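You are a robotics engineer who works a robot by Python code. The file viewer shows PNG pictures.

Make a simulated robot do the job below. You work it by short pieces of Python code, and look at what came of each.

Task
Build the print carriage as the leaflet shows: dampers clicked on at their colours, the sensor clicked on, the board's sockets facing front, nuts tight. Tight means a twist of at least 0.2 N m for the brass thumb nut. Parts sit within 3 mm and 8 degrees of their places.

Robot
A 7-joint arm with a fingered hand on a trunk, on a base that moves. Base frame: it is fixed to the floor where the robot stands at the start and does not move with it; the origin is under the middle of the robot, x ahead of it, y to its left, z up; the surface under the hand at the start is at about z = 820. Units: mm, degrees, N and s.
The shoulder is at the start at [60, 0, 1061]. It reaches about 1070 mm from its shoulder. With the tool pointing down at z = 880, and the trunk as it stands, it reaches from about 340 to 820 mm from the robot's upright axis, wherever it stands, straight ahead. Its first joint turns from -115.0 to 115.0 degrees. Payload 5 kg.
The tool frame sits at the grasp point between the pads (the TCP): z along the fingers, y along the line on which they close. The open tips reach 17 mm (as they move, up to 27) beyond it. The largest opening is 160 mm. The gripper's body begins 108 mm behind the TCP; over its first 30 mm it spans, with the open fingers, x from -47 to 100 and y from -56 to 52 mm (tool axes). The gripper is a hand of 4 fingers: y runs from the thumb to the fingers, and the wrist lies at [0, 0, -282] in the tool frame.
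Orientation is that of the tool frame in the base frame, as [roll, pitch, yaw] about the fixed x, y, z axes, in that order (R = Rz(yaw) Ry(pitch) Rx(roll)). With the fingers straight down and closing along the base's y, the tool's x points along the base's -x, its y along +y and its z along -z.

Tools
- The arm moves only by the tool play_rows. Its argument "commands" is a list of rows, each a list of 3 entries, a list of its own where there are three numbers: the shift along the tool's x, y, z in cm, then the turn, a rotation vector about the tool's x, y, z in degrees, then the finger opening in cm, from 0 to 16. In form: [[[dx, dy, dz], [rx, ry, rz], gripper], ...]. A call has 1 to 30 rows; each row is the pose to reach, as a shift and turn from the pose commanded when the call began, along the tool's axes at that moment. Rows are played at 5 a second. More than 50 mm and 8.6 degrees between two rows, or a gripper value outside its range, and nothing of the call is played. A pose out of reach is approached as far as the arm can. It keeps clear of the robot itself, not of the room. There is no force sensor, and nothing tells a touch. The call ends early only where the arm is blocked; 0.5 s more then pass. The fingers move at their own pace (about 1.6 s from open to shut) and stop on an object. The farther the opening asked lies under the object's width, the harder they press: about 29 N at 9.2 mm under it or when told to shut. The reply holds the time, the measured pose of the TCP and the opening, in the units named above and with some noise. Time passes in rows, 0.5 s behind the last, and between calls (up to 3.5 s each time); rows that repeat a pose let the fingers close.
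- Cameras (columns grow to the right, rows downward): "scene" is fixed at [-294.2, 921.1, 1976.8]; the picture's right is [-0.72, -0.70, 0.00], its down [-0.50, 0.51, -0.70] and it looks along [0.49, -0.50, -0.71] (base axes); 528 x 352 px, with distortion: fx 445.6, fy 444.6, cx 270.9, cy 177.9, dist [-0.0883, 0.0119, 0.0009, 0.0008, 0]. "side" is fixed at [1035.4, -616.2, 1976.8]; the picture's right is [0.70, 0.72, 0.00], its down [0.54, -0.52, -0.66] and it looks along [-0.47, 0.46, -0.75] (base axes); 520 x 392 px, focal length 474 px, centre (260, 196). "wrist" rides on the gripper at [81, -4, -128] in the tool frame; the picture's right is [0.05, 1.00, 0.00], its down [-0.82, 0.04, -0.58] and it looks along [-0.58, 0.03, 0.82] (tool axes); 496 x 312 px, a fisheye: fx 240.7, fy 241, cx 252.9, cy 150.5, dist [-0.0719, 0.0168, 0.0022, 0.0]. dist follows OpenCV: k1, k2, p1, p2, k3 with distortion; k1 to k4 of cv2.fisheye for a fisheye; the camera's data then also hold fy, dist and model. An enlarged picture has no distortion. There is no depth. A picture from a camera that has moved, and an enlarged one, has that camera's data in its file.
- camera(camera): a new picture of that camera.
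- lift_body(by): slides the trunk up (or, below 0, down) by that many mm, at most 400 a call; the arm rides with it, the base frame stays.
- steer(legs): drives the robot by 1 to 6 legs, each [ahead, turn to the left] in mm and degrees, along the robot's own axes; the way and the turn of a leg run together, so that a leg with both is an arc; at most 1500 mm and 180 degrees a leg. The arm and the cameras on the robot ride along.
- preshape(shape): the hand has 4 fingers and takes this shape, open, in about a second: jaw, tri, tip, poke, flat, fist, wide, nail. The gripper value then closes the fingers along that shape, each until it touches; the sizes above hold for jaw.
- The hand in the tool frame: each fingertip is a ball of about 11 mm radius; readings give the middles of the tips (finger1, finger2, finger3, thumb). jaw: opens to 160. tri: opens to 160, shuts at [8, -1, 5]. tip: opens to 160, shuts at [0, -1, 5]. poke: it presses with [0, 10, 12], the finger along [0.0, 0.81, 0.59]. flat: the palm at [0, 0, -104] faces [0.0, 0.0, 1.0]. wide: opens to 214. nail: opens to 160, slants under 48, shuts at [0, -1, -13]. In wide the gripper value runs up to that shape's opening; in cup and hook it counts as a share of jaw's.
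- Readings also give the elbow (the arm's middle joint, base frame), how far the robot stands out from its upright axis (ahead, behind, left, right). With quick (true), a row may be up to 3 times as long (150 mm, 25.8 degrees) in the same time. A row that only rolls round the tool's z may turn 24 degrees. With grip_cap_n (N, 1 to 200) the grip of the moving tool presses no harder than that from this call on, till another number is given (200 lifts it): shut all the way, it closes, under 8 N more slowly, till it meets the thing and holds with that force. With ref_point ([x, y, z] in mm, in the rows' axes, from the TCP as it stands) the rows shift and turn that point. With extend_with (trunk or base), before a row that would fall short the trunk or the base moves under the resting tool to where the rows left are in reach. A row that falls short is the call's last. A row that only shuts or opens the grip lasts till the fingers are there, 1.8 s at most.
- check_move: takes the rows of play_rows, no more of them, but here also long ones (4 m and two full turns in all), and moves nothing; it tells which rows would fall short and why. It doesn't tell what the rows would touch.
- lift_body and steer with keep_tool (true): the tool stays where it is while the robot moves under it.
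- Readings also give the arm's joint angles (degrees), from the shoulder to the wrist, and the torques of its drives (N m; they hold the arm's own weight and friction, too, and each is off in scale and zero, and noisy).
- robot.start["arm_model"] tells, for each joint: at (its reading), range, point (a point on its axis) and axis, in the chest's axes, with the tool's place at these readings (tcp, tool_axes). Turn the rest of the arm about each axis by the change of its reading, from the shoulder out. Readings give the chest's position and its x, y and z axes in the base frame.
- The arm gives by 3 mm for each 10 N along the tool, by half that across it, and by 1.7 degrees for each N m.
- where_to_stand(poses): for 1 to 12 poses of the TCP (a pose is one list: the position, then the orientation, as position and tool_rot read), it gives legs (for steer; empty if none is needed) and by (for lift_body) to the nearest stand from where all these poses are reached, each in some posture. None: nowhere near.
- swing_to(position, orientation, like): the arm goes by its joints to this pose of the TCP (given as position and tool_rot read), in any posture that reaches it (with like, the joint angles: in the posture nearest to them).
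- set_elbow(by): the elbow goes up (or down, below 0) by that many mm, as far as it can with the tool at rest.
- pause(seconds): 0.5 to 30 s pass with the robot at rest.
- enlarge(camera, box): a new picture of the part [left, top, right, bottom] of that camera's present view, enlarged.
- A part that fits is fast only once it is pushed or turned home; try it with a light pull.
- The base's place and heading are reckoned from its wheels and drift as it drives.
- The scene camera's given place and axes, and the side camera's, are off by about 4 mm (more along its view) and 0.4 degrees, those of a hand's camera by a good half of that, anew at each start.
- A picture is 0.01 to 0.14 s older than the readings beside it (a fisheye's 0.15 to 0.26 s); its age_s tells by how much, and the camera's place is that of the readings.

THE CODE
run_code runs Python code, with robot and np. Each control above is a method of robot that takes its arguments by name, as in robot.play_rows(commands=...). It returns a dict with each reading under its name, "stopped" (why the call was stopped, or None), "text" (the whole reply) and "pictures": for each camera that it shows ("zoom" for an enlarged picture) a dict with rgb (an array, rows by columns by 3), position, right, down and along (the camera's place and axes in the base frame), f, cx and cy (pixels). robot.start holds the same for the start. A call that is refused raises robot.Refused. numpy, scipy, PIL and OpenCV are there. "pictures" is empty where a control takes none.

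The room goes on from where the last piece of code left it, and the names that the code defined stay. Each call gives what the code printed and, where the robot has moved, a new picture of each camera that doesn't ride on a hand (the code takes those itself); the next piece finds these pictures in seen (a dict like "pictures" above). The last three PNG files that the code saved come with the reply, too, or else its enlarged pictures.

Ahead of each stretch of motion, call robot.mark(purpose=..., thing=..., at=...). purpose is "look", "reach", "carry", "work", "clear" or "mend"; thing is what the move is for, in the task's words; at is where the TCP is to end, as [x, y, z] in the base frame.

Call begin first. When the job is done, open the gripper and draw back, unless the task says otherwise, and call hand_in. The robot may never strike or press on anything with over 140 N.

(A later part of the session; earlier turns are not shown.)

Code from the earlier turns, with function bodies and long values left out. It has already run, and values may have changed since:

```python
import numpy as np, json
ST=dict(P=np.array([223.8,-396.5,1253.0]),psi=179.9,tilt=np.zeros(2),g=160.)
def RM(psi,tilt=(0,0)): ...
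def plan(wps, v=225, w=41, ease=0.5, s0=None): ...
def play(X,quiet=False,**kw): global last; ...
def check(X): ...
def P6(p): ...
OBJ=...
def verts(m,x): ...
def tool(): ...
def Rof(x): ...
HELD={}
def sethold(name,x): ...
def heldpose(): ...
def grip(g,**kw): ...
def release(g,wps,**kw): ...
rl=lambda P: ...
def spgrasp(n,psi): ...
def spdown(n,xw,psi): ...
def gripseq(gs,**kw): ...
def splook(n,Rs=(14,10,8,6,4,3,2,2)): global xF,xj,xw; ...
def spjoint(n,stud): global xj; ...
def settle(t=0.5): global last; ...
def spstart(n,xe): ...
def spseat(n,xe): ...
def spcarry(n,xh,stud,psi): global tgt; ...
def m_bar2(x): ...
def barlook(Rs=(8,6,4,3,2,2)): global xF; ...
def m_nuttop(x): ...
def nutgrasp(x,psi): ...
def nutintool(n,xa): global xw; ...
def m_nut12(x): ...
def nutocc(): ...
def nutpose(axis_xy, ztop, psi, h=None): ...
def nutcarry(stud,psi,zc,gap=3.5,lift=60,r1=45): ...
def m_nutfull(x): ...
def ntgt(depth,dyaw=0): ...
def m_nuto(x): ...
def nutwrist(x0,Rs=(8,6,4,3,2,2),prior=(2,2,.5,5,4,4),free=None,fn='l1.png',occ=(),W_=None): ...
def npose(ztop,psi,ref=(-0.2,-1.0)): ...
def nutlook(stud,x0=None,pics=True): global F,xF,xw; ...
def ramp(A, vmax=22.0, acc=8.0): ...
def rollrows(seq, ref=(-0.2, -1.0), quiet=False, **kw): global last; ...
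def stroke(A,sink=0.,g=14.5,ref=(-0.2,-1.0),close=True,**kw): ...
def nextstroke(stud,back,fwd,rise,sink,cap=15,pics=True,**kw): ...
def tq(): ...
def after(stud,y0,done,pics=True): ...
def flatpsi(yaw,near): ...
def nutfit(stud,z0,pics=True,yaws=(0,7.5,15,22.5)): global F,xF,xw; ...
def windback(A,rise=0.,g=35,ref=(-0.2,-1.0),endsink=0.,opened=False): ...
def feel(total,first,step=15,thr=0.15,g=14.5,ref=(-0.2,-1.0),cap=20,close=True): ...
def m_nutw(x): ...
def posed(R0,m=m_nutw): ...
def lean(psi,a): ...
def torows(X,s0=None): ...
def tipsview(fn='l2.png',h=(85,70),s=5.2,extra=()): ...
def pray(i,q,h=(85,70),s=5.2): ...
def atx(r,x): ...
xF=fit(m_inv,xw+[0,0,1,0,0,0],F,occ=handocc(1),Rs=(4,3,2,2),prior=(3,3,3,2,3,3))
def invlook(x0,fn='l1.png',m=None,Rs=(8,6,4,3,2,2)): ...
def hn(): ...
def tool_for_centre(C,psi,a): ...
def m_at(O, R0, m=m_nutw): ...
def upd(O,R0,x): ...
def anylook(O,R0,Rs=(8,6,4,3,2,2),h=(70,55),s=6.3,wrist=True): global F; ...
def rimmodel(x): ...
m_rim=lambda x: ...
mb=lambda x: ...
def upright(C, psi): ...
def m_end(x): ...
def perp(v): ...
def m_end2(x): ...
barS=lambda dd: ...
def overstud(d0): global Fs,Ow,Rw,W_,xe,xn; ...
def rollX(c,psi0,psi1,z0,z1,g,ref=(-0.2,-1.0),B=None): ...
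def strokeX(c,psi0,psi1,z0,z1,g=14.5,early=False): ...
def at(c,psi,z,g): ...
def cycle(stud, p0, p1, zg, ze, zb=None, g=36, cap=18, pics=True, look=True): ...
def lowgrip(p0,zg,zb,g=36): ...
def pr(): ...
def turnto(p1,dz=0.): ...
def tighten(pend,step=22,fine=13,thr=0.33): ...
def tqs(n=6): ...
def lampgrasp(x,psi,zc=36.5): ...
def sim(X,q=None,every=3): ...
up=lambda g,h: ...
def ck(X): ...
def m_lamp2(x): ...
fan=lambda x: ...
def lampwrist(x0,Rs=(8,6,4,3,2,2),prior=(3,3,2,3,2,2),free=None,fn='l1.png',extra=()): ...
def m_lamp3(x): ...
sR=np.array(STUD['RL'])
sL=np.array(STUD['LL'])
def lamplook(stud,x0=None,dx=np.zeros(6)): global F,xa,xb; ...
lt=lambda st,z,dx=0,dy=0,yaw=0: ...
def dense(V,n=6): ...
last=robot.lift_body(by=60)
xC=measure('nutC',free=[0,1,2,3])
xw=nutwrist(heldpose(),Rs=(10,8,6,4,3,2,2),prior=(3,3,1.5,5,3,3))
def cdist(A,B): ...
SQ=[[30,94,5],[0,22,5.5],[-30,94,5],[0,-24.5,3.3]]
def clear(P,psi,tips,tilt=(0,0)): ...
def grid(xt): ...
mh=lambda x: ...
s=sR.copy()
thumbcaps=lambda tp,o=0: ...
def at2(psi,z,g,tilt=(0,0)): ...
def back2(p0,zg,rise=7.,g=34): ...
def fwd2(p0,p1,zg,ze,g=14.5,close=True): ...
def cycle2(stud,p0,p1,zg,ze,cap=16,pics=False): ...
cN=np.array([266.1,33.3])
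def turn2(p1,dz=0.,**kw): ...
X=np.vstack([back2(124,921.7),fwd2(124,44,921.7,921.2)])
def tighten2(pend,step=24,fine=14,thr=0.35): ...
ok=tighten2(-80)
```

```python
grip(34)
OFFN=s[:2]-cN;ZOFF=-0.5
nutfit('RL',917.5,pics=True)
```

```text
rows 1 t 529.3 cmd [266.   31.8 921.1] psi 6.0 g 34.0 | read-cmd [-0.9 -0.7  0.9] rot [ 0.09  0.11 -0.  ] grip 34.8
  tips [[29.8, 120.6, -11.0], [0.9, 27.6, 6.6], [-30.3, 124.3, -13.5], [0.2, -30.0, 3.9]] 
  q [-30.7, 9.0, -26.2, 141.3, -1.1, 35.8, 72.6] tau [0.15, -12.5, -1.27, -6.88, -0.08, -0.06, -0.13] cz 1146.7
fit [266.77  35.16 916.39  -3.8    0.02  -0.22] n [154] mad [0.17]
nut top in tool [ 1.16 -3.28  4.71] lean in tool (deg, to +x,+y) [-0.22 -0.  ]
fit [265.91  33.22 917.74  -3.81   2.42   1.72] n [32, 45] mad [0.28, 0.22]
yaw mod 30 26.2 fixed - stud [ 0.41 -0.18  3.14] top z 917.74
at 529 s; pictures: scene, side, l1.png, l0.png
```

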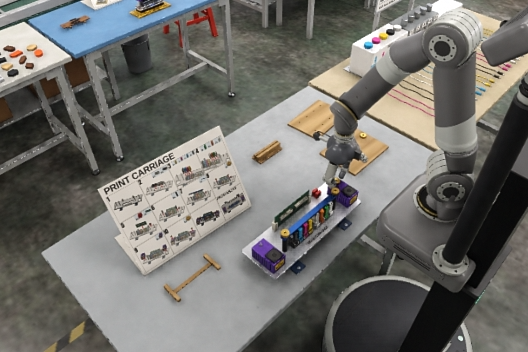

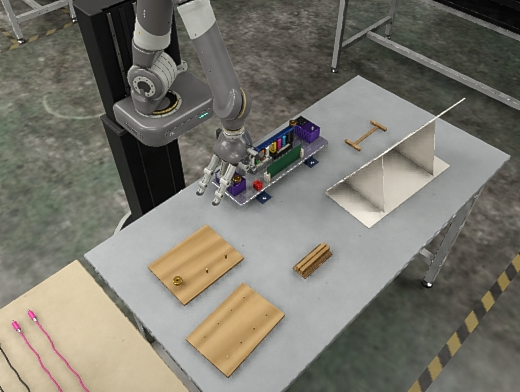

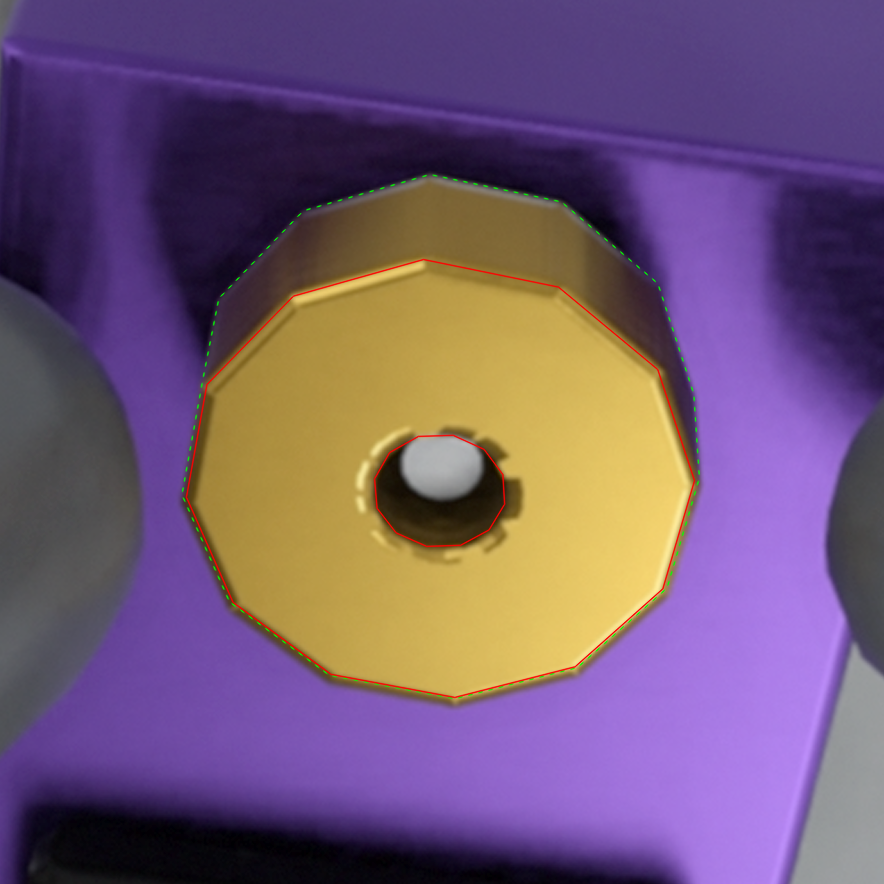

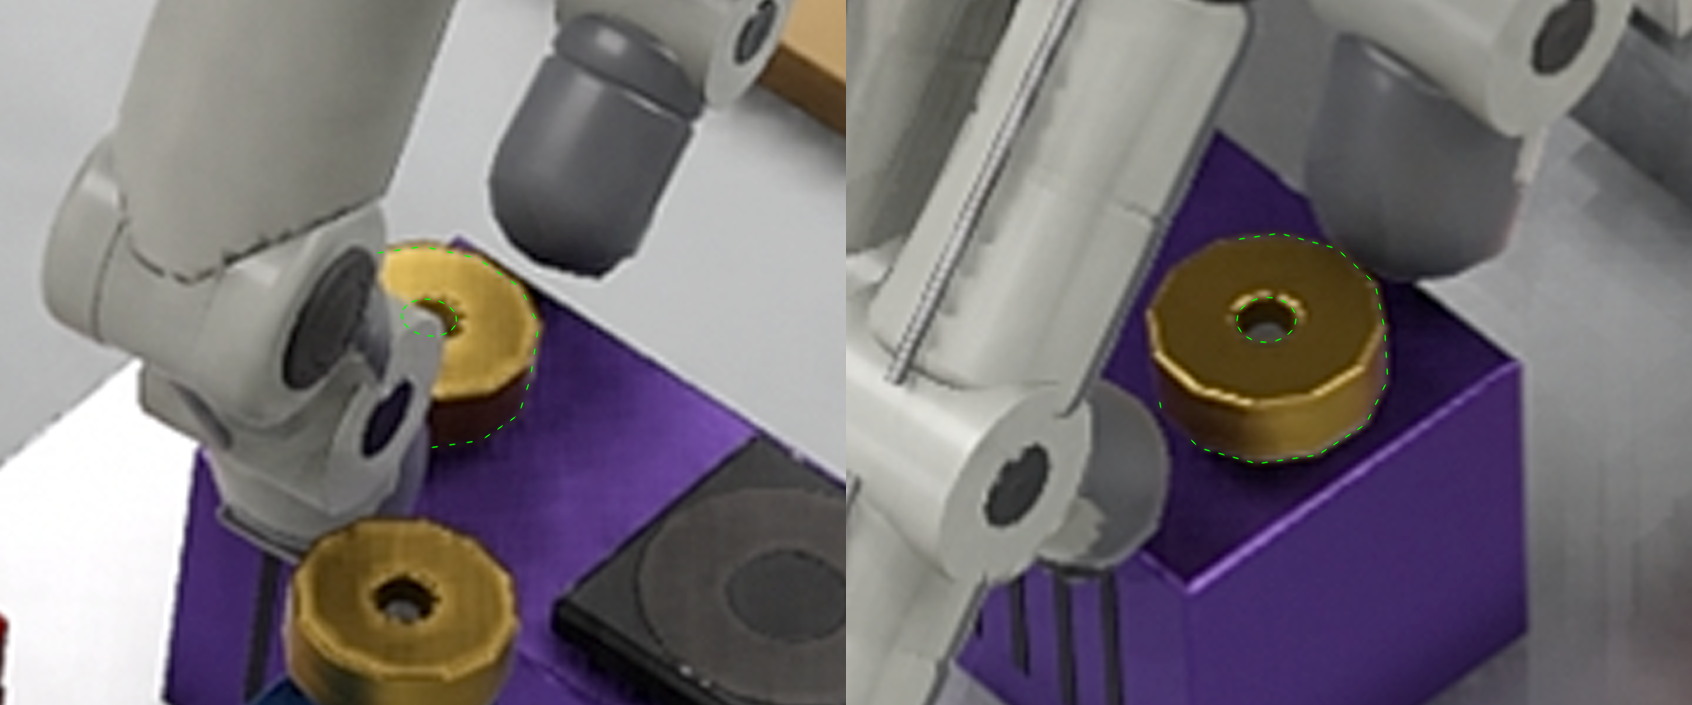

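```python
cN=np.array([267.2,35.1]);REF=(0,-1.2);OFFN=s[:2]-cN
play(np.array([at2(6,920.7,31),at2(6,920.7,14.5)]),grip_cap_n=26,quiet=True);pr()
nutfit('RL',917.5,pics=False)
ok=turn2(-12);nutfit('RL',917.5,pics=True)
```

```text
psi 6 tq -0.2 tau5,6 [-0.17, 0.03] [-0.2, 18.4, 3.9] [-0.4, -23.1, 3.8] d [-0.7 -0.3  0.9]
fit [266.06  35.14 917.11  26.39  -0.23  -0.08] n [97] mad [0.19]
nut top in tool [-1.13 -1.36  3.59] lean in tool (deg, to +x,+y) [-0.05 -0.24]
fit [265.76  33.26 917.39  26.39   0.06   0.08] n [24, 23] mad [0.37, 0.19]
yaw mod 30 26.4 fixed - stud [ 0.26 -0.14  2.79] top z 917.39
psi -12 tq 0.07 tau5,6 [0.2, -0.08] [-0.2, 18.4, 3.9] [0.0, -21.7, 3.2] d [-0.8  0.1  1.4]
fit [267.45  34.61 918.81  25.14   0.     0.17] n [94] mad [0.04]
nut top in tool [ 0.34 -0.77  1.89] lean in tool (deg, to +x,+y) [ 0.17 -0.03]
fit [265.79  33.34 917.52  25.04   0.25   3.  ] n [32, 38] mad [0.25, 0.32]
yaw mod 30 25.1 fixed - stud [ 0.29 -0.06  2.92] top z 917.52
at 532 s; pictures: scene, side, l1.png, l0.png
```

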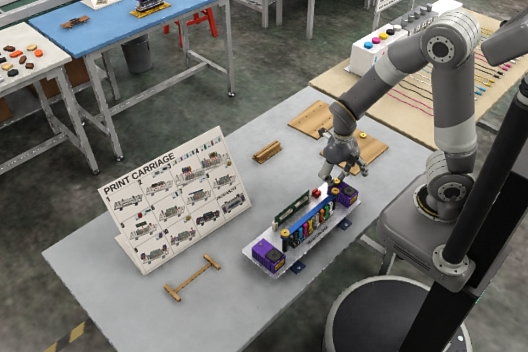

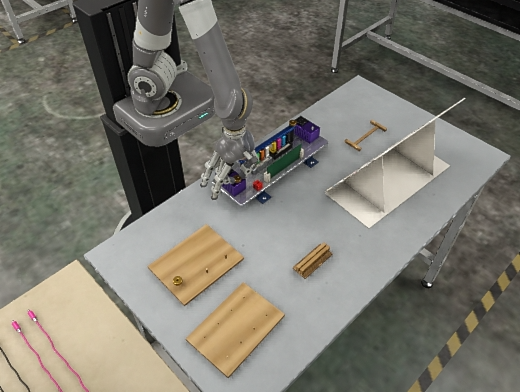

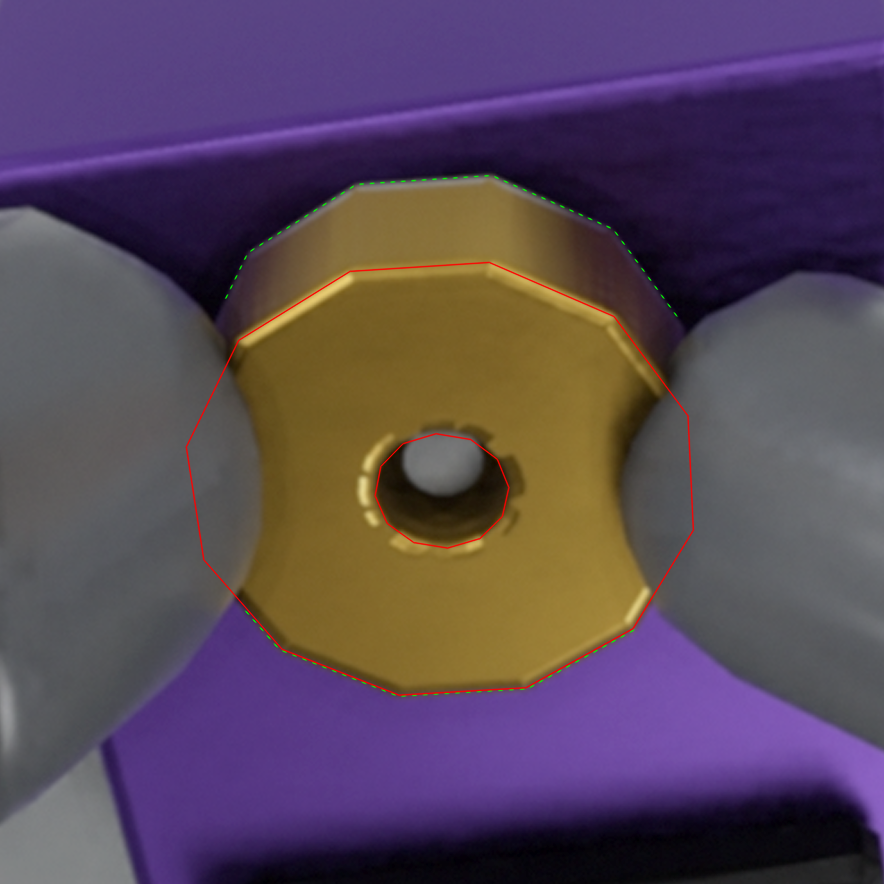

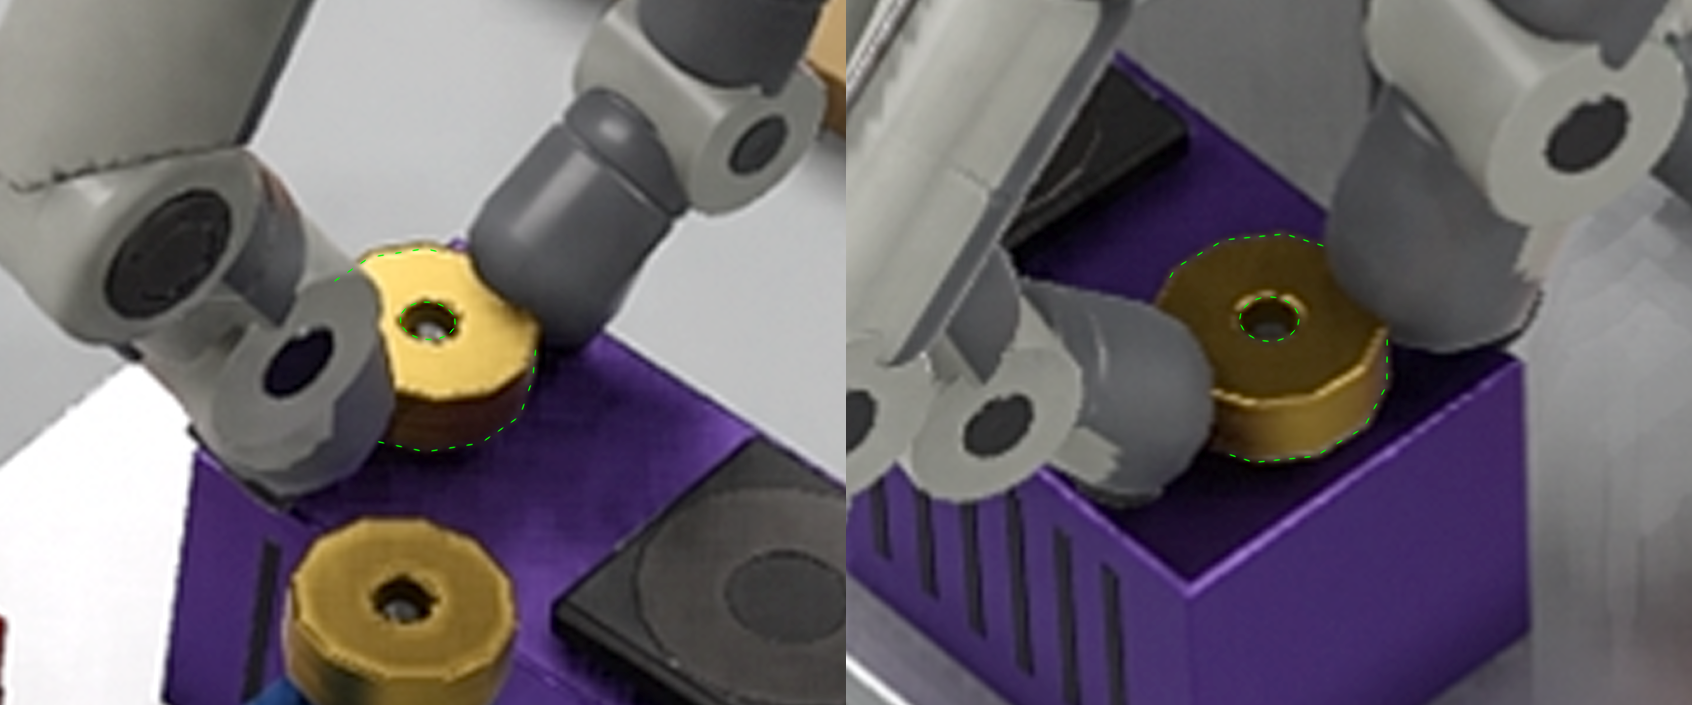

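```python
ok=True
while ok and tq()<0.35 and ST['psi']>-79:
    ok=turn2(max(-80,ST['psi']-14));nutfit('RL',917.4,pics=False)
nutfit('RL',917.4,pics=True)
```

```text
psi -26 tq 0.24 tau5,6 [0.26, 0.2] [-0.2, 18.4, 3.9] [0.0, -21.7, 3.2] d [-1.   0.2  1.6]
fit [267.44  34.4  918.31 -11.96   0.04   0.2 ] n [96] mad [0.03]
nut top in tool [ 0.53 -0.68  2.39] lean in tool (deg, to +x,+y) [ 0.2  -0.05]
fit [265.82  33.33 917.47 -11.36   0.15   3.36] n [32, 42] mad [0.23, 0.3]
yaw mod 30 18.0 fixed - stud [ 0.32 -0.07  2.87] top z 917.47
psi -40 tq 0.38 tau5,6 [0.41, 0.52] [-0.2, 18.8, 5.0] [0.0, -21.7, 3.2] d [-1.   0.1  1.8]
fit [267.41  34.29 917.85   8.94   0.09   0.09] n [96] mad [0.04]
nut top in tool [ 0.68 -0.71  2.85] lean in tool (deg, to +x,+y) [0.13 0.01]
fit [265.75  33.3  917.44   8.96   0.11   2.56] n [33, 39] mad [0.19, 0.23]
yaw mod 30 8.9 fixed - stud [ 0.25 -0.1   2.84] top z 917.44
fit [267.4   34.29 917.85   8.94   0.1    0.1 ] n [96] mad [0.04]
nut top in tool [ 0.68 -0.71  2.85] lean in tool (deg, to +x,+y) [0.14 0.01]
fit [265.75  33.29 917.44   8.98   0.07   2.54] n [33, 39] mad [0.17, 0.2]
yaw mod 30 8.9 fixed - stud [ 0.25 -0.11  2.84] top z 917.44
at 534 s; pictures: scene, side, l1.png, l0.png
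```

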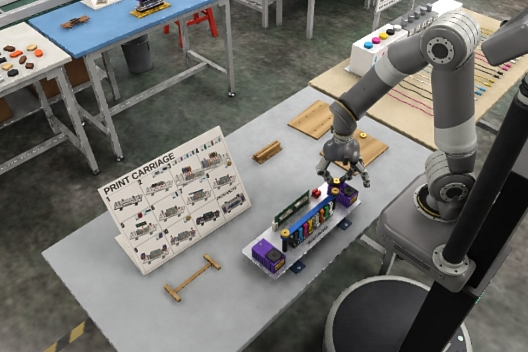

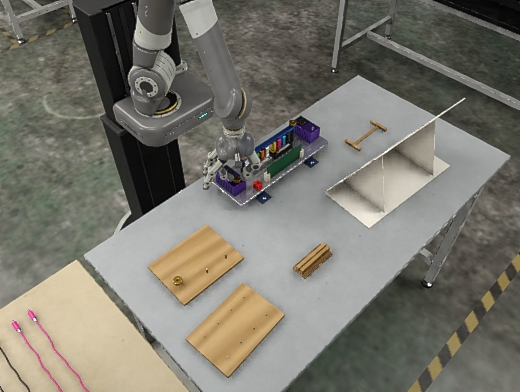

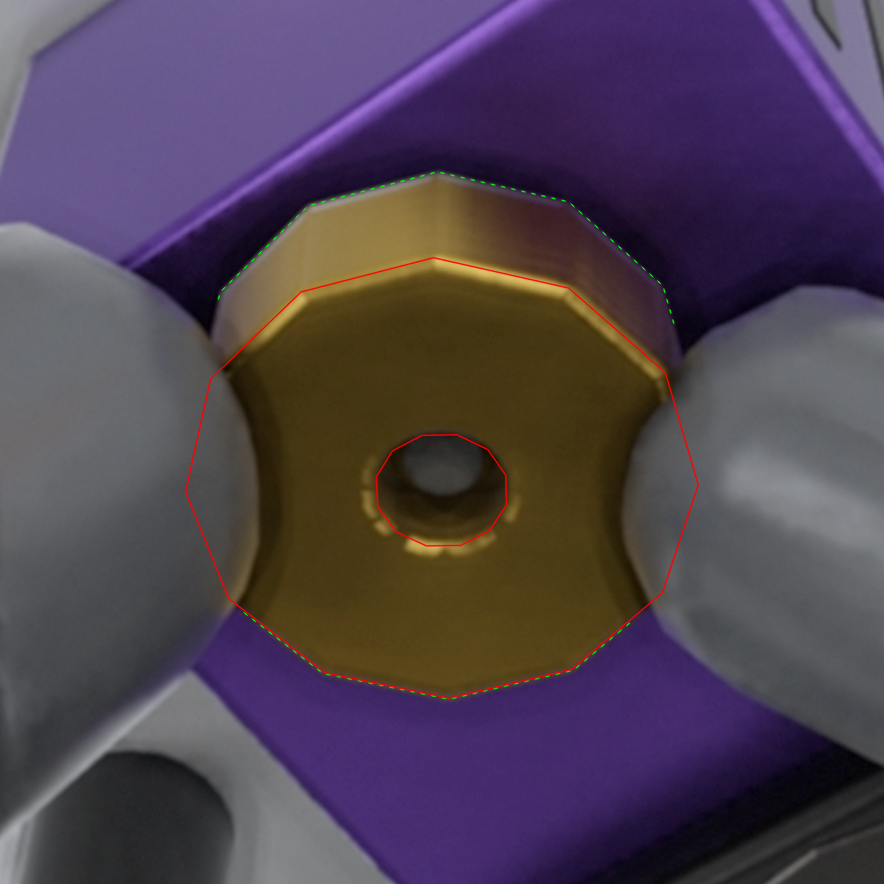

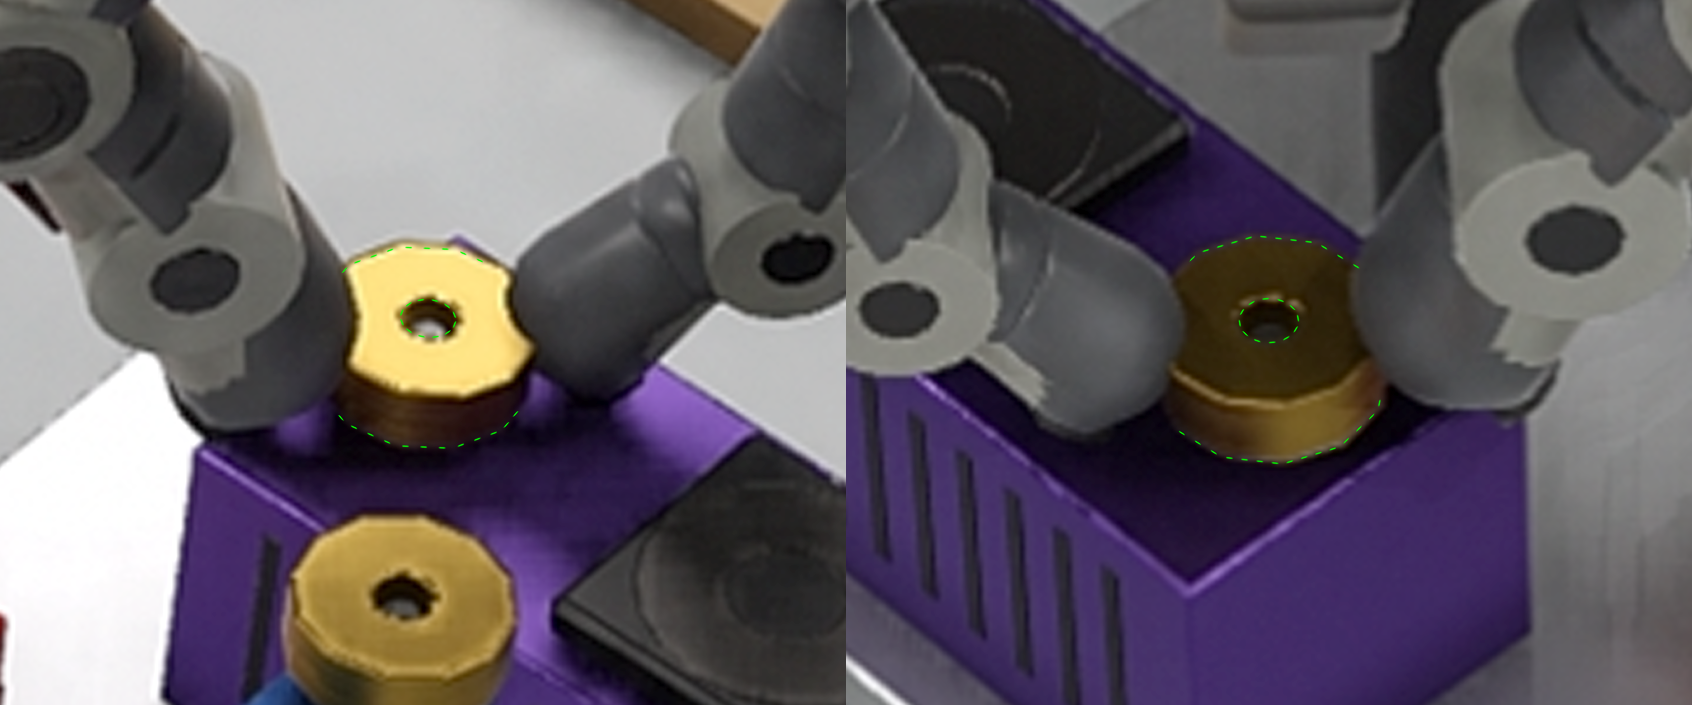

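```python
turn2(-46);nutfit('RL',917.4,pics=False);yRL=xw[3]
OBJ['nutB']=(OBJ['nutB'][0],np.r_[sR[:2],917.45,yRL,0,0])
psi=flatpsi(-7.7,22);Pg=np.r_[xC[:2]-(RM(psi)@[0,-1.0,0])[:2],846.6];P0=ST['P'].copy()
X=release(36,[dict(P=P0+[0,0,30],r=12,v=110),dict(P=[345,-190,935],psi=psi-16,r=80),dict(P=Pg+[-5,14,48],psi=psi,r=28),dict(P=Pg+[0,0,20],v=100)],v=225);X=np.vstack([X,X[-1:]]);print(X.round(0)[:,[0,1,2,3,6]].tolist())
if check(X):
    robot.mark(purpose='clear',thing='brass thumb nut',at=rl(P0));play(X[:1]);nutfit('RL',917.4,pics=False);print('yaw change on release',round((xw[3]-yRL+15)%30-15,1))
    robot.mark(purpose='reach',thing='brass thumb nut',at=rl(Pg));play(X[1:])
    xw=nutwrist(xC,Rs=(14,10,8,6,4,3,2,2),prior=(3,3,.3,3,.1,.1));print((xw-xC).round(2))
    F=tipsview('l2.png',h=(100,85),s=4.3,extra=[verts(m_nutfull,xC)])
```

```text
psi -46 tq 0.34 tau5,6 [0.39, 0.12] [-0.2, 18.8, 5.0] [0.0, -21.7, 3.2] d [-0.9  0.   2. ]
fit [267.4   34.29 917.82  34.01   0.12   0.38] n [97] mad [0.05]
nut top in tool [ 0.73 -0.78  2.88] lean in tool (deg, to +x,+y) [ 0.35 -0.19]
fit [265.76  33.29 917.47  34.28   0.14   2.96] n [34, 38] mad [0.28, 0.26]
yaw mod 30 4.0 fixed - stud [ 0.26 -0.11  2.87] top z 917.47
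[[266.0, 34.0, 921.0, -46.0, 36.0], [266.0, 34.0, 925.0, -46.0, 36.0], [266.0, 34.0, 937.0, -46.0, 36.0], [273.0, 15.0, 949.0, -41.0, 36.0], [285.0, -20.0, 947.0, -33.0, 36.0], [297.0, -54.0, 945.0, -25.0, 36.0], [309.0, -88.0, 942.0, -17.0, 36.0], [321.0, -122.0, 940.0, -9.0, 36.0], [334.0, -158.0, 936.0, -2.0, 36.0], [347.0, -196.0, 928.0, 6.0, 36.0], [362.0, -236.0, 916.0, 14.0, 36.0], [375.0, -273.0, 900.0, 20.0, 36.0], [383.0, -294.0, 881.0, 22.0, 36.0], [385.0, -300.0, 870.0, 22.0, 36.0], [385.0, -302.0, 867.0, 22.0, 36.0], [385.0, -302.0, 867.0, 22.0, 36.0]]
16 every row is in reach
rows 1 t 535.5 cmd [266.3  34.3 920.7] psi -46.0 g 36.0 | read-cmd [-0.9  0.4  1.6] rot [ 0.14 -0.   -0.  ] grip 36.5
  tips [[30.3, 122.8, -13.8], [-0.4, 27.7, 7.1], [-30.9, 124.1, -14.1], [0.0, -31.7, 4.5]] 
  q [-38.7, 9.9, -34.2, 141.2, 2.1, 35.9, 121.9] tau [0.55, -11.51, -1.94, -6.9, -0.04, -0.02, -0.14] cz 1146.7
fit [267.5   33.82 918.34   6.42   0.49   0.75] n [157] mad [0.08]
nut top in tool [ 1.13 -0.53  2.36] lean in tool (deg, to +x,+y) [ 0.88 -0.2 ]
fit [265.79  33.35 917.67   6.7    0.74   2.9 ] n [52, 58] mad [0.23, 0.34]
yaw mod 30 6.4 fixed - stud [ 0.29 -0.05  3.07] top z 917.67
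yaw change on release 2.4
rows 15 t 538.7 cmd [ 385.5 -301.8  866.6] psi 22.3 g 36.0 | read-cmd [0.5 1.  1. ] rot [ 0.02  0.22 -0.3 ] grip 36.8
  tips [[30.2, 123.6, -14.8], [-0.4, 27.7, 7.1], [-29.9, 121.5, -13.5], [0.0, -31.7, 4.5]] 
  q [17.1, 38.7, -21.2, 104.7, 7.9, 47.2, 5.9] tau [0.03, -26.5, -4.23, -7.95, 0.07, -0.22, -0.06] cz 1146.7
fit [ 384.85 -300.27  841.65   -5.62   -4.28    0.01] n [136] mad [0.3]
nut top in tool [ 0.01 -1.63 24.95] lean in tool (deg, to +x,+y) [ 1.63 -3.95]
[-0.23  0.59 -2.89  1.11 -4.28  0.01]
tips (cmd frame) [[ 395.6 -327.6  859.5]
 [ 373.4 -272.5  862.1]]
at 539 s; pictures: scene, side, l1.png, l2.png
```

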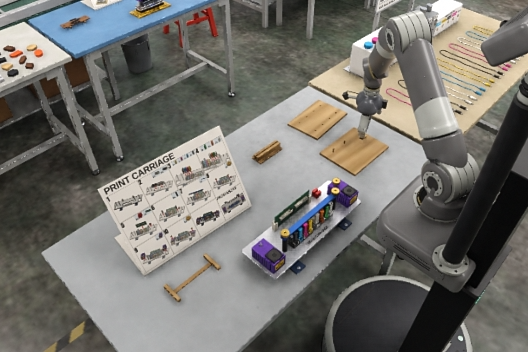

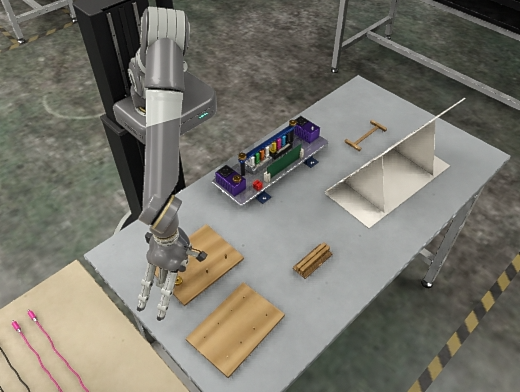

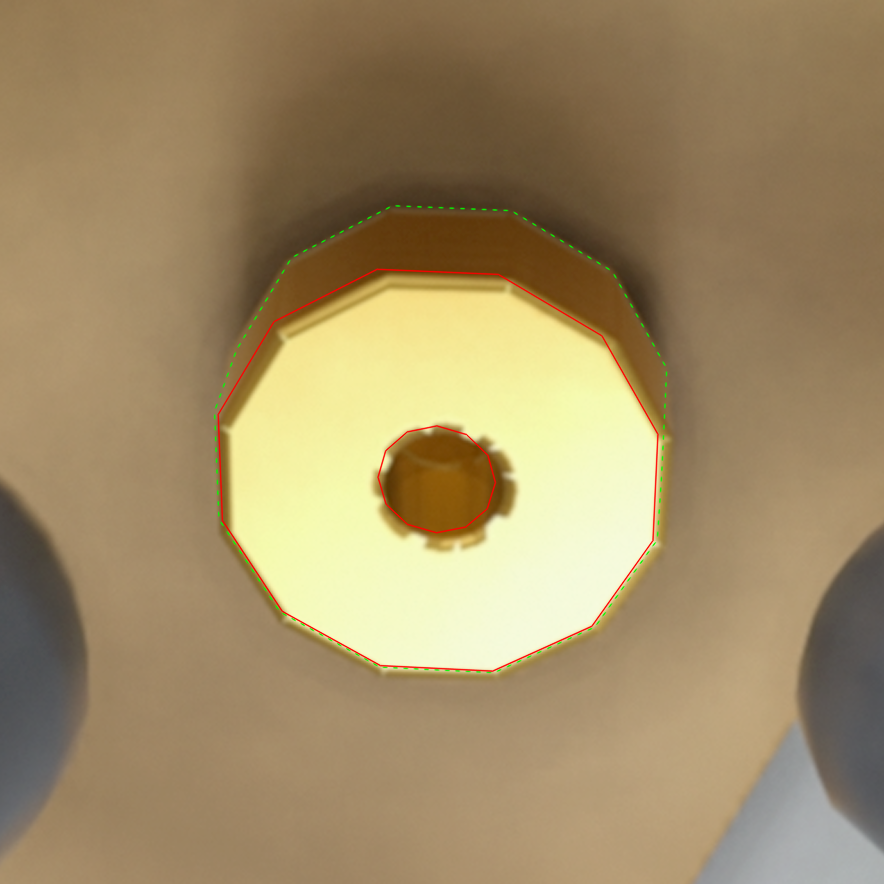

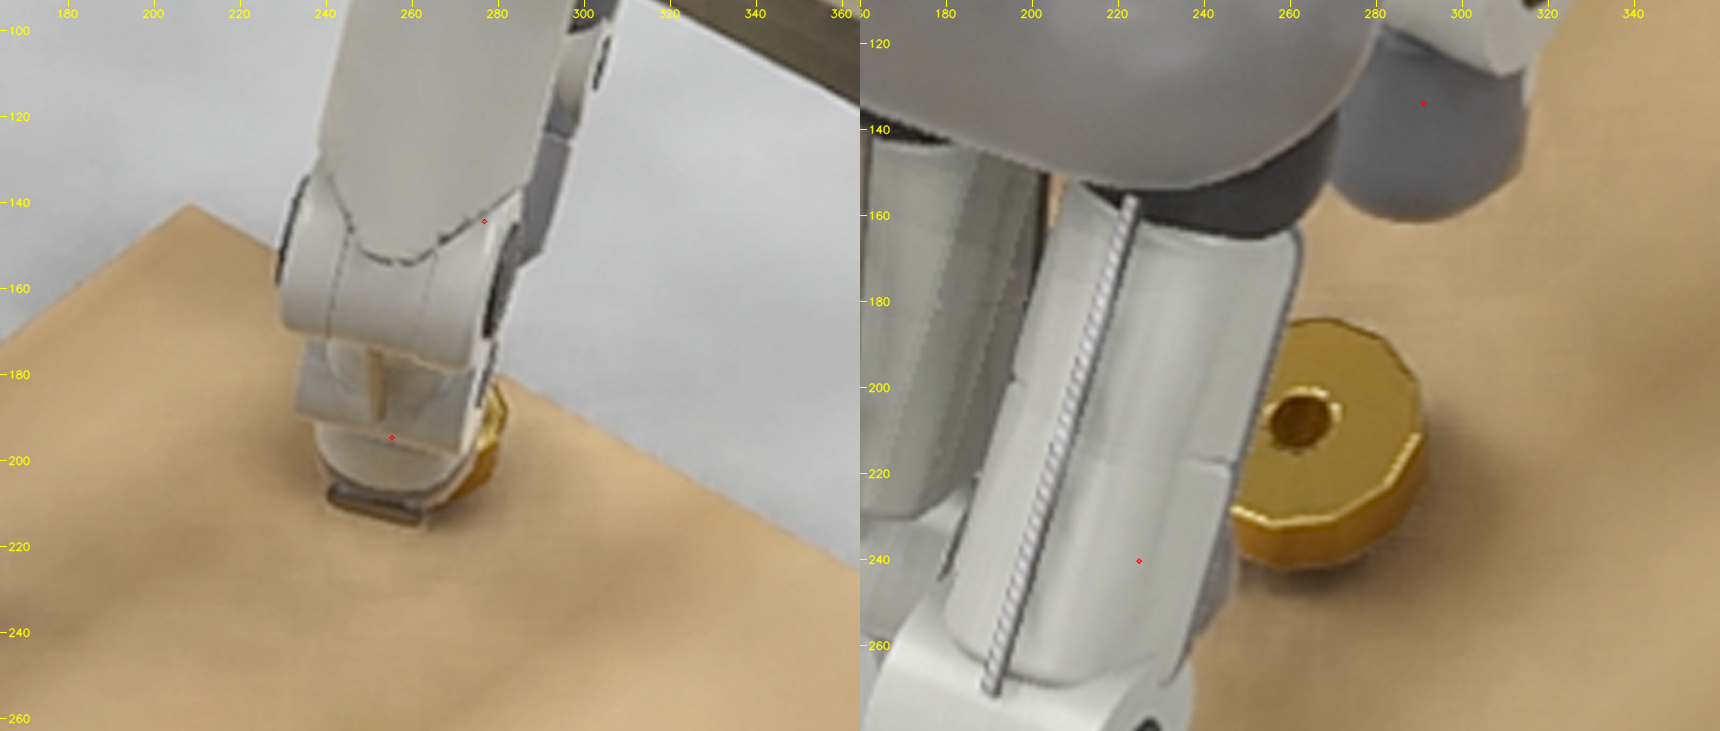

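```python
Pg=np.r_[ST['P'][:2]+(RM(psi)@[0.3,-0.2,0])[:2],846.0]
X=plan([dict(P=Pg)],v=55,ease=0.3);X=np.vstack([X,X[-1:]]);play(X)
xw=nutwrist(xC,Rs=(8,6,4,3,2,2),prior=(3,3,1.5,3,.1,.1),fn='l0.png');P,R=tool();t=R.T@(xw[:3]-P)
e=np.array(last['position'])-ST['P']
if abs(t[0])<1.3 and abs(t[1]+1.1)<1.3 and last['position'][2]<848.0:
    grip(14.5,grip_cap_n=16)
    xw=nutwrist(xC,Rs=(12,10,8,6,4,3,2,2),prior=(3,3,1.5,5,3,3));print((xw-xC).round(2))
```

```text
rows 5 t 540.2 cmd [ 385.7 -301.5  846. ] psi 22.3 g 36.0 | read-cmd [0.  0.1 2.9] rot [ 0.06  0.13 -0.4 ] grip 36.8
  tips [[30.2, 123.6, -14.8], [-0.4, 27.7, 7.1], [-29.9, 121.5, -13.5], [0.0, -31.7, 4.5]] 
  q [17.9, 40.7, -20.3, 104.5, 9.5, 45.0, 5.7] tau [0.78, -23.64, -3.48, -6.93, -0.12, -0.34, -0.16] cz 1146.8
fit [ 384.75 -299.39  841.82   -6.39   -0.02   -0.02] n [145] mad [0.21]
nut top in tool [-0.04 -2.28  4.18] lean in tool (deg, to +x,+y) [-0.01 -0.03]
at 540 s; pictures: scene, side, l0.png
```

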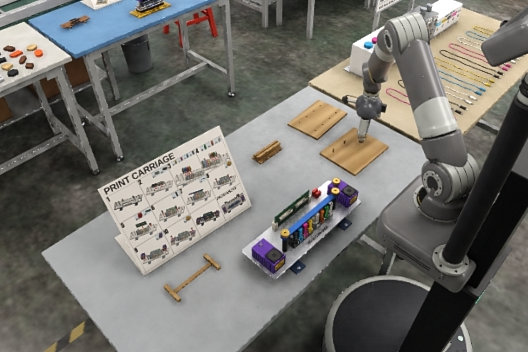

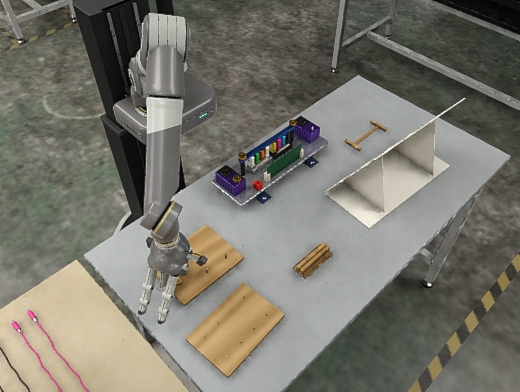

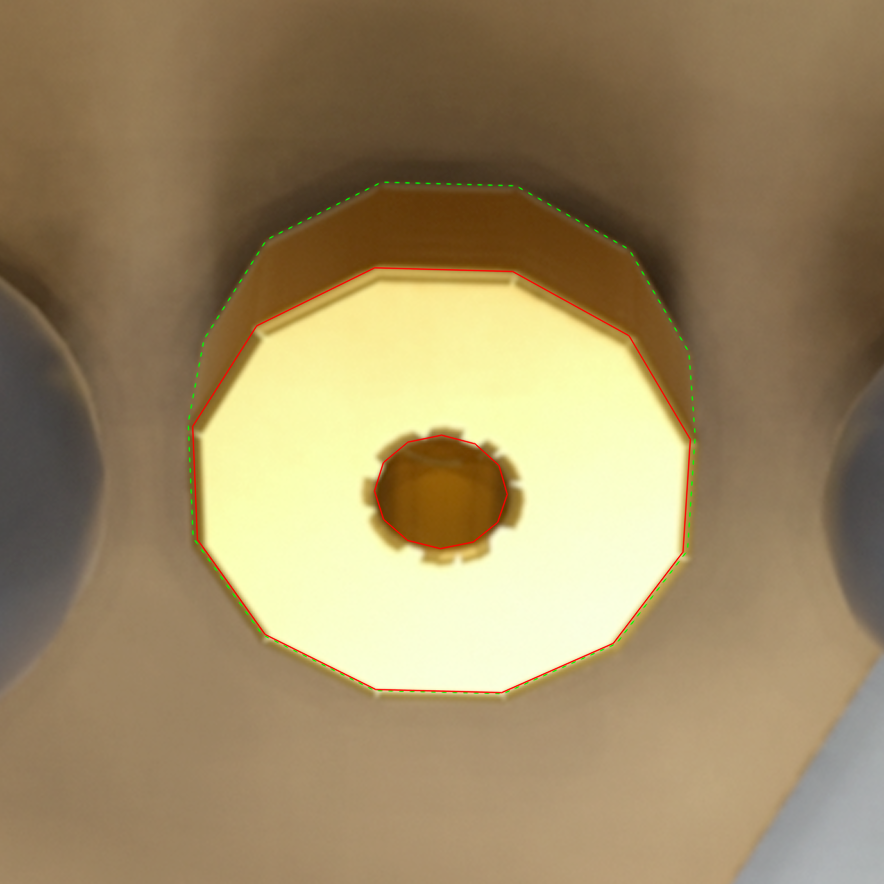

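```python
P1=ST['P']+RM(psi)@[0,-0.9,0]+[0,0,0.9]
play(np.array([np.r_[P1,psi,0,0,36],np.r_[P1,psi,0,0,14.5]]),grip_cap_n=16)
xw=nutwrist(xC,Rs=(12,10,8,6,4,3,2,2),prior=(3,3,1.5,5,3,3));print((xw-xC).round(2))
```

```text
rows 2 t 541.1 cmd [ 385.3 -300.7  846.9] psi 22.3 g 14.5 | read-cmd [-1.  -0.   2.4] rot [ 0.15  0.17 -0.4 ] grip 19.4
  tips [[30.2, 123.6, -14.8], [0.5, 22.1, 6.6], [-30.7, 120.7, -12.0], [0.1, -24.5, 5.4]] 
  q [17.9, 40.5, -20.3, 104.7, 9.4, 45.1, 5.7] tau [0.71, -24.6, -4.32, -7.61, -0.17, -0.55, -0.13] cz 1146.8
fit [ 385.38 -300.57  841.98   -6.47    0.53   -0.27] n [117] mad [0.13]
nut top in tool [ 0.09 -0.06  4.92] lean in tool (deg, to +x,+y) [-0.45  0.39]
[ 0.3   0.3  -2.55  0.26  0.53 -0.27]
at 541 s; pictures: scene, side, l1.png
```

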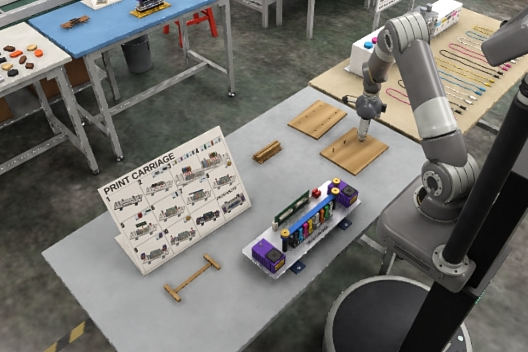

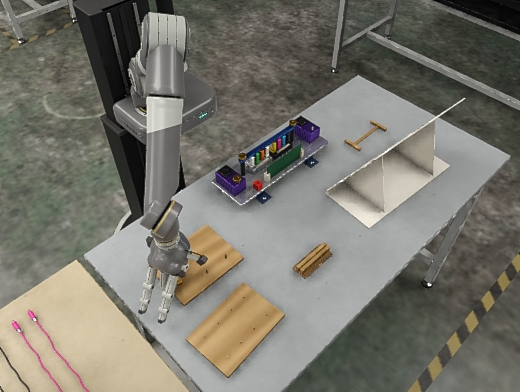

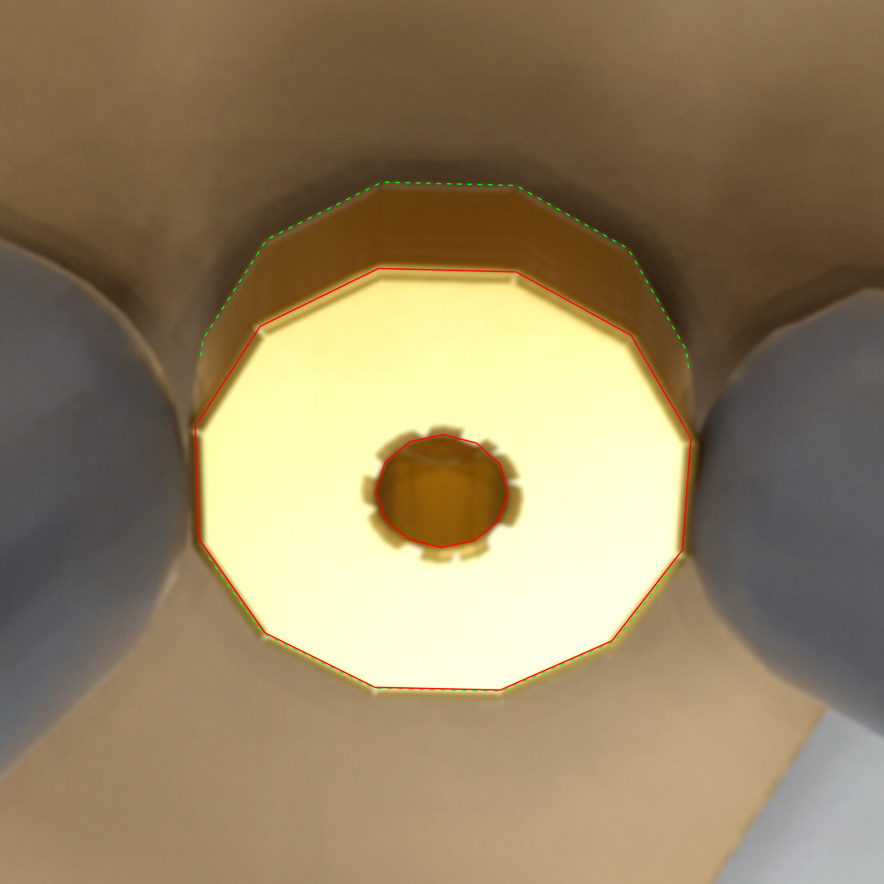

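```python
settle(0.5)
xw=nutwrist(xw,Rs=(12,10,8,6,4,3,2,2),prior=(3,3,1.5,5,3,3));print((xw-xC).round(2))
```

```text
rows 0 t 541.6 cmd [ 385.3 -300.7  846.9] psi 22.3 g 14.5 | read-cmd [-0.7  0.1  1.3] rot [ 0.15  0.17 -0.3 ] grip 21.8
  tips [[30.0, 114.1, -6.9], [-0.2, 20.9, 6.1], [-29.6, 106.6, -1.6], [0.2, -21.5, 4.3]] 
  q [17.9, 40.6, -20.3, 104.7, 9.4, 45.0, 5.8] tau [0.03, -25.64, -4.32, -7.55, 0.01, -0.49, -0.03] cz 1146.7
fit [ 385.83 -300.37  843.42   -4.17    2.2    -0.32] n [100] mad [0.13]
nut top in tool [ 0.58 -0.07  3.48] lean in tool (deg, to +x,+y) [-1.13  1.92]
[ 0.75  0.49 -1.12  2.56  2.2  -0.32]
at 542 s; pictures: scene, side, l1.png
```

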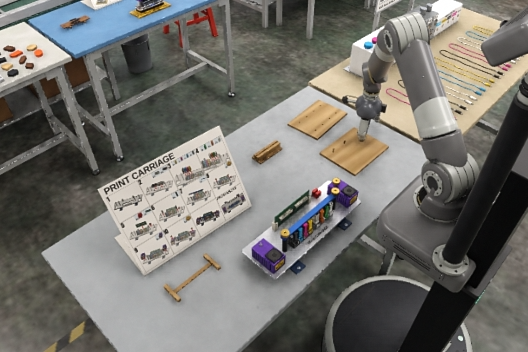

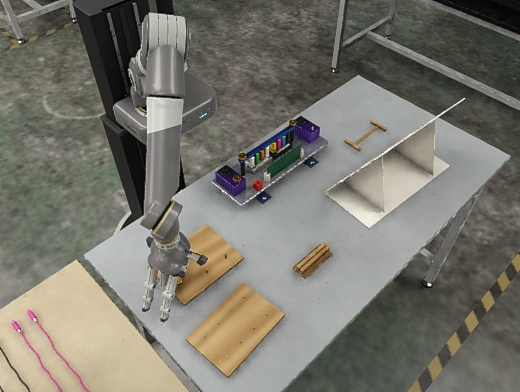

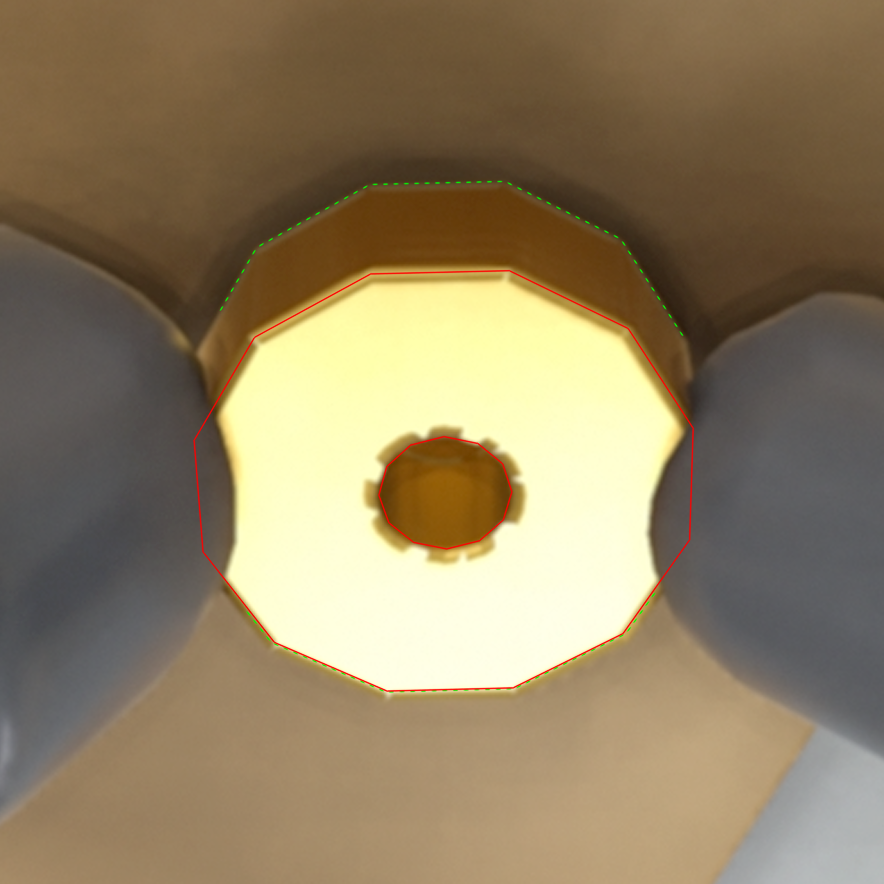

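```python
sethold('nutC',xw);P0=ST['P'].copy();s=sL.copy()
X=np.array([np.r_[P0+[0,0,dz],ST['psi'],0,0,14.5] for dz in (1.5,6,13,19,22)])
robot.mark(purpose='carry',thing='brass thumb nut',at=rl(sL+[0,0,9]));play(X)
xw=nutwrist(heldpose(),Rs=(10,8,6,4,3,2,2),prior=(3,3,1.5,5,3,3),fn='l2.png');P,R=tool();t=R.T@(xw[:3]-P);tp=np.array(last['fingertips'])
if t[2]<4.6 and tp[1,1]-tp[3,1]>38.5:
    HELD['t']=np.array([0.7,t[1],2.0]);HELD['R']=RM(ST['psi']).T@Rof(P6([0,0,0,xw[3]]));psi=180.
    gh=nutpose(s[:2]+[1.5,0.3],s[2]+4+14.3,psi);P0=ST['P'].copy();p0=ST['psi']
    X=plan([dict(P=P0+[-8,80,85],psi=p0+22,r=70,v=170),dict(P=[335,150,982],psi=p0+105,r=120),dict(gh,P=np.r_[gh['P'][:2]+[8,-10],975],psi=psi-2,r=25),dict(gh,v=70)],v=200);X=np.vstack([X,X[-1:]]);print(X.round(0)[:,:4].tolist())
    cl=[clear(x[:3],x[3],SQ) for x in X];print(min(cl))
    if min(cl)[0]>10 and check(X):
        play(X);nutlook('LL')
```

```text
rows 5 t 543.0 cmd [ 385.3 -300.7  868.9] psi 22.3 g 14.5 | read-cmd [-0.5 -1.3  1. ] rot [-0.08  0.19 -0.4 ] grip 21.8
  tips [[29.8, 95.2, 4.6], [-0.9, 22.6, 5.9], [-29.6, 106.6, -1.6], [0.2, -21.5, 4.3]] 
  q [17.0, 38.3, -21.3, 104.9, 7.7, 47.2, 6.0] tau [-0.09, -26.09, -4.36, -8.57, -0.1, -0.07, -0.09] cz 1146.7
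fit [ 385.63 -301.03  864.51   -4.      3.52   -0.14] n [110] mad [0.17]
nut top in tool [0.15 0.47 4.39] lean in tool (deg, to +x,+y) [-1.46  3.2 ]
[[385.0, -296.0, 874.0, 24.0], [384.0, -283.0, 888.0, 27.0], [381.0, -262.0, 910.0, 33.0], [379.0, -235.0, 931.0, 40.0], [375.0, -203.0, 948.0, 48.0], [371.0, -169.0, 957.0, 56.0], [367.0, -134.0, 960.0, 64.0], [363.0, -98.0, 963.0, 72.0], [359.0, -62.0, 966.0, 80.0], [355.0, -27.0, 969.0, 88.0], [351.0, 9.0, 971.0, 96.0], [347.0, 45.0, 974.0, 104.0], [342.0, 80.0, 976.0, 112.0], [337.0, 116.0, 978.0, 120.0], [330.0, 152.0, 979.0, 128.0], [323.0, 187.0, 979.0, 136.0], [315.0, 223.0, 979.0, 144.0], [307.0, 258.0, 979.0, 152.0], [297.0, 294.0, 978.0, 160.0], [288.0, 329.0, 976.0, 168.0], [278.0, 364.0, 973.0, 175.0], [272.0, 379.0, 958.0, 179.0], [270.0, 383.0, 945.0, 179.0], [268.0, 385.0, 937.0, 180.0], [268.0, 385.0, 935.0, 180.0], [268.0, 385.0, 935.0, 180.0]]
(np.float64(19.5), 'nutD10')
26 every row is in reach
rows 26 t 548.3 cmd [267.6 385.3 934.9] psi 180.0 g 14.5 | read-cmd [-0.8  1.7  1.6] rot [-0.1  0.1  0.1] grip 21.8
  tips [[30.2, 94.2, 4.2], [-0.9, 22.6, 5.9], [-29.6, 101.8, 3.5], [0.2, -21.5, 4.3]] 
  q [-32.1, 27.7, 21.3, 110.1, -27.6, 52.2, -42.9] tau [0.34, -23.32, 1.98, -8.78, -0.01, -0.14, -0.14] cz 1146.8
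fit [266.22 386.03 932.42 157.66  -2.66   1.06] n [108] mad [0.19]
nut top in tool [1.43 0.75 2.48] lean in tool (deg, to +x,+y) [-1.06  2.65]
fit [264.11 386.61 933.06 157.99   0.12   0.09] n [32, 27] mad [0.2, 0.41]
cmd z 932.4 fixed - stud [-1.34  1.16 18.46] top z 933.06
at 548 s; pictures: scene, side, l2.png, l1.png, l0.png
```

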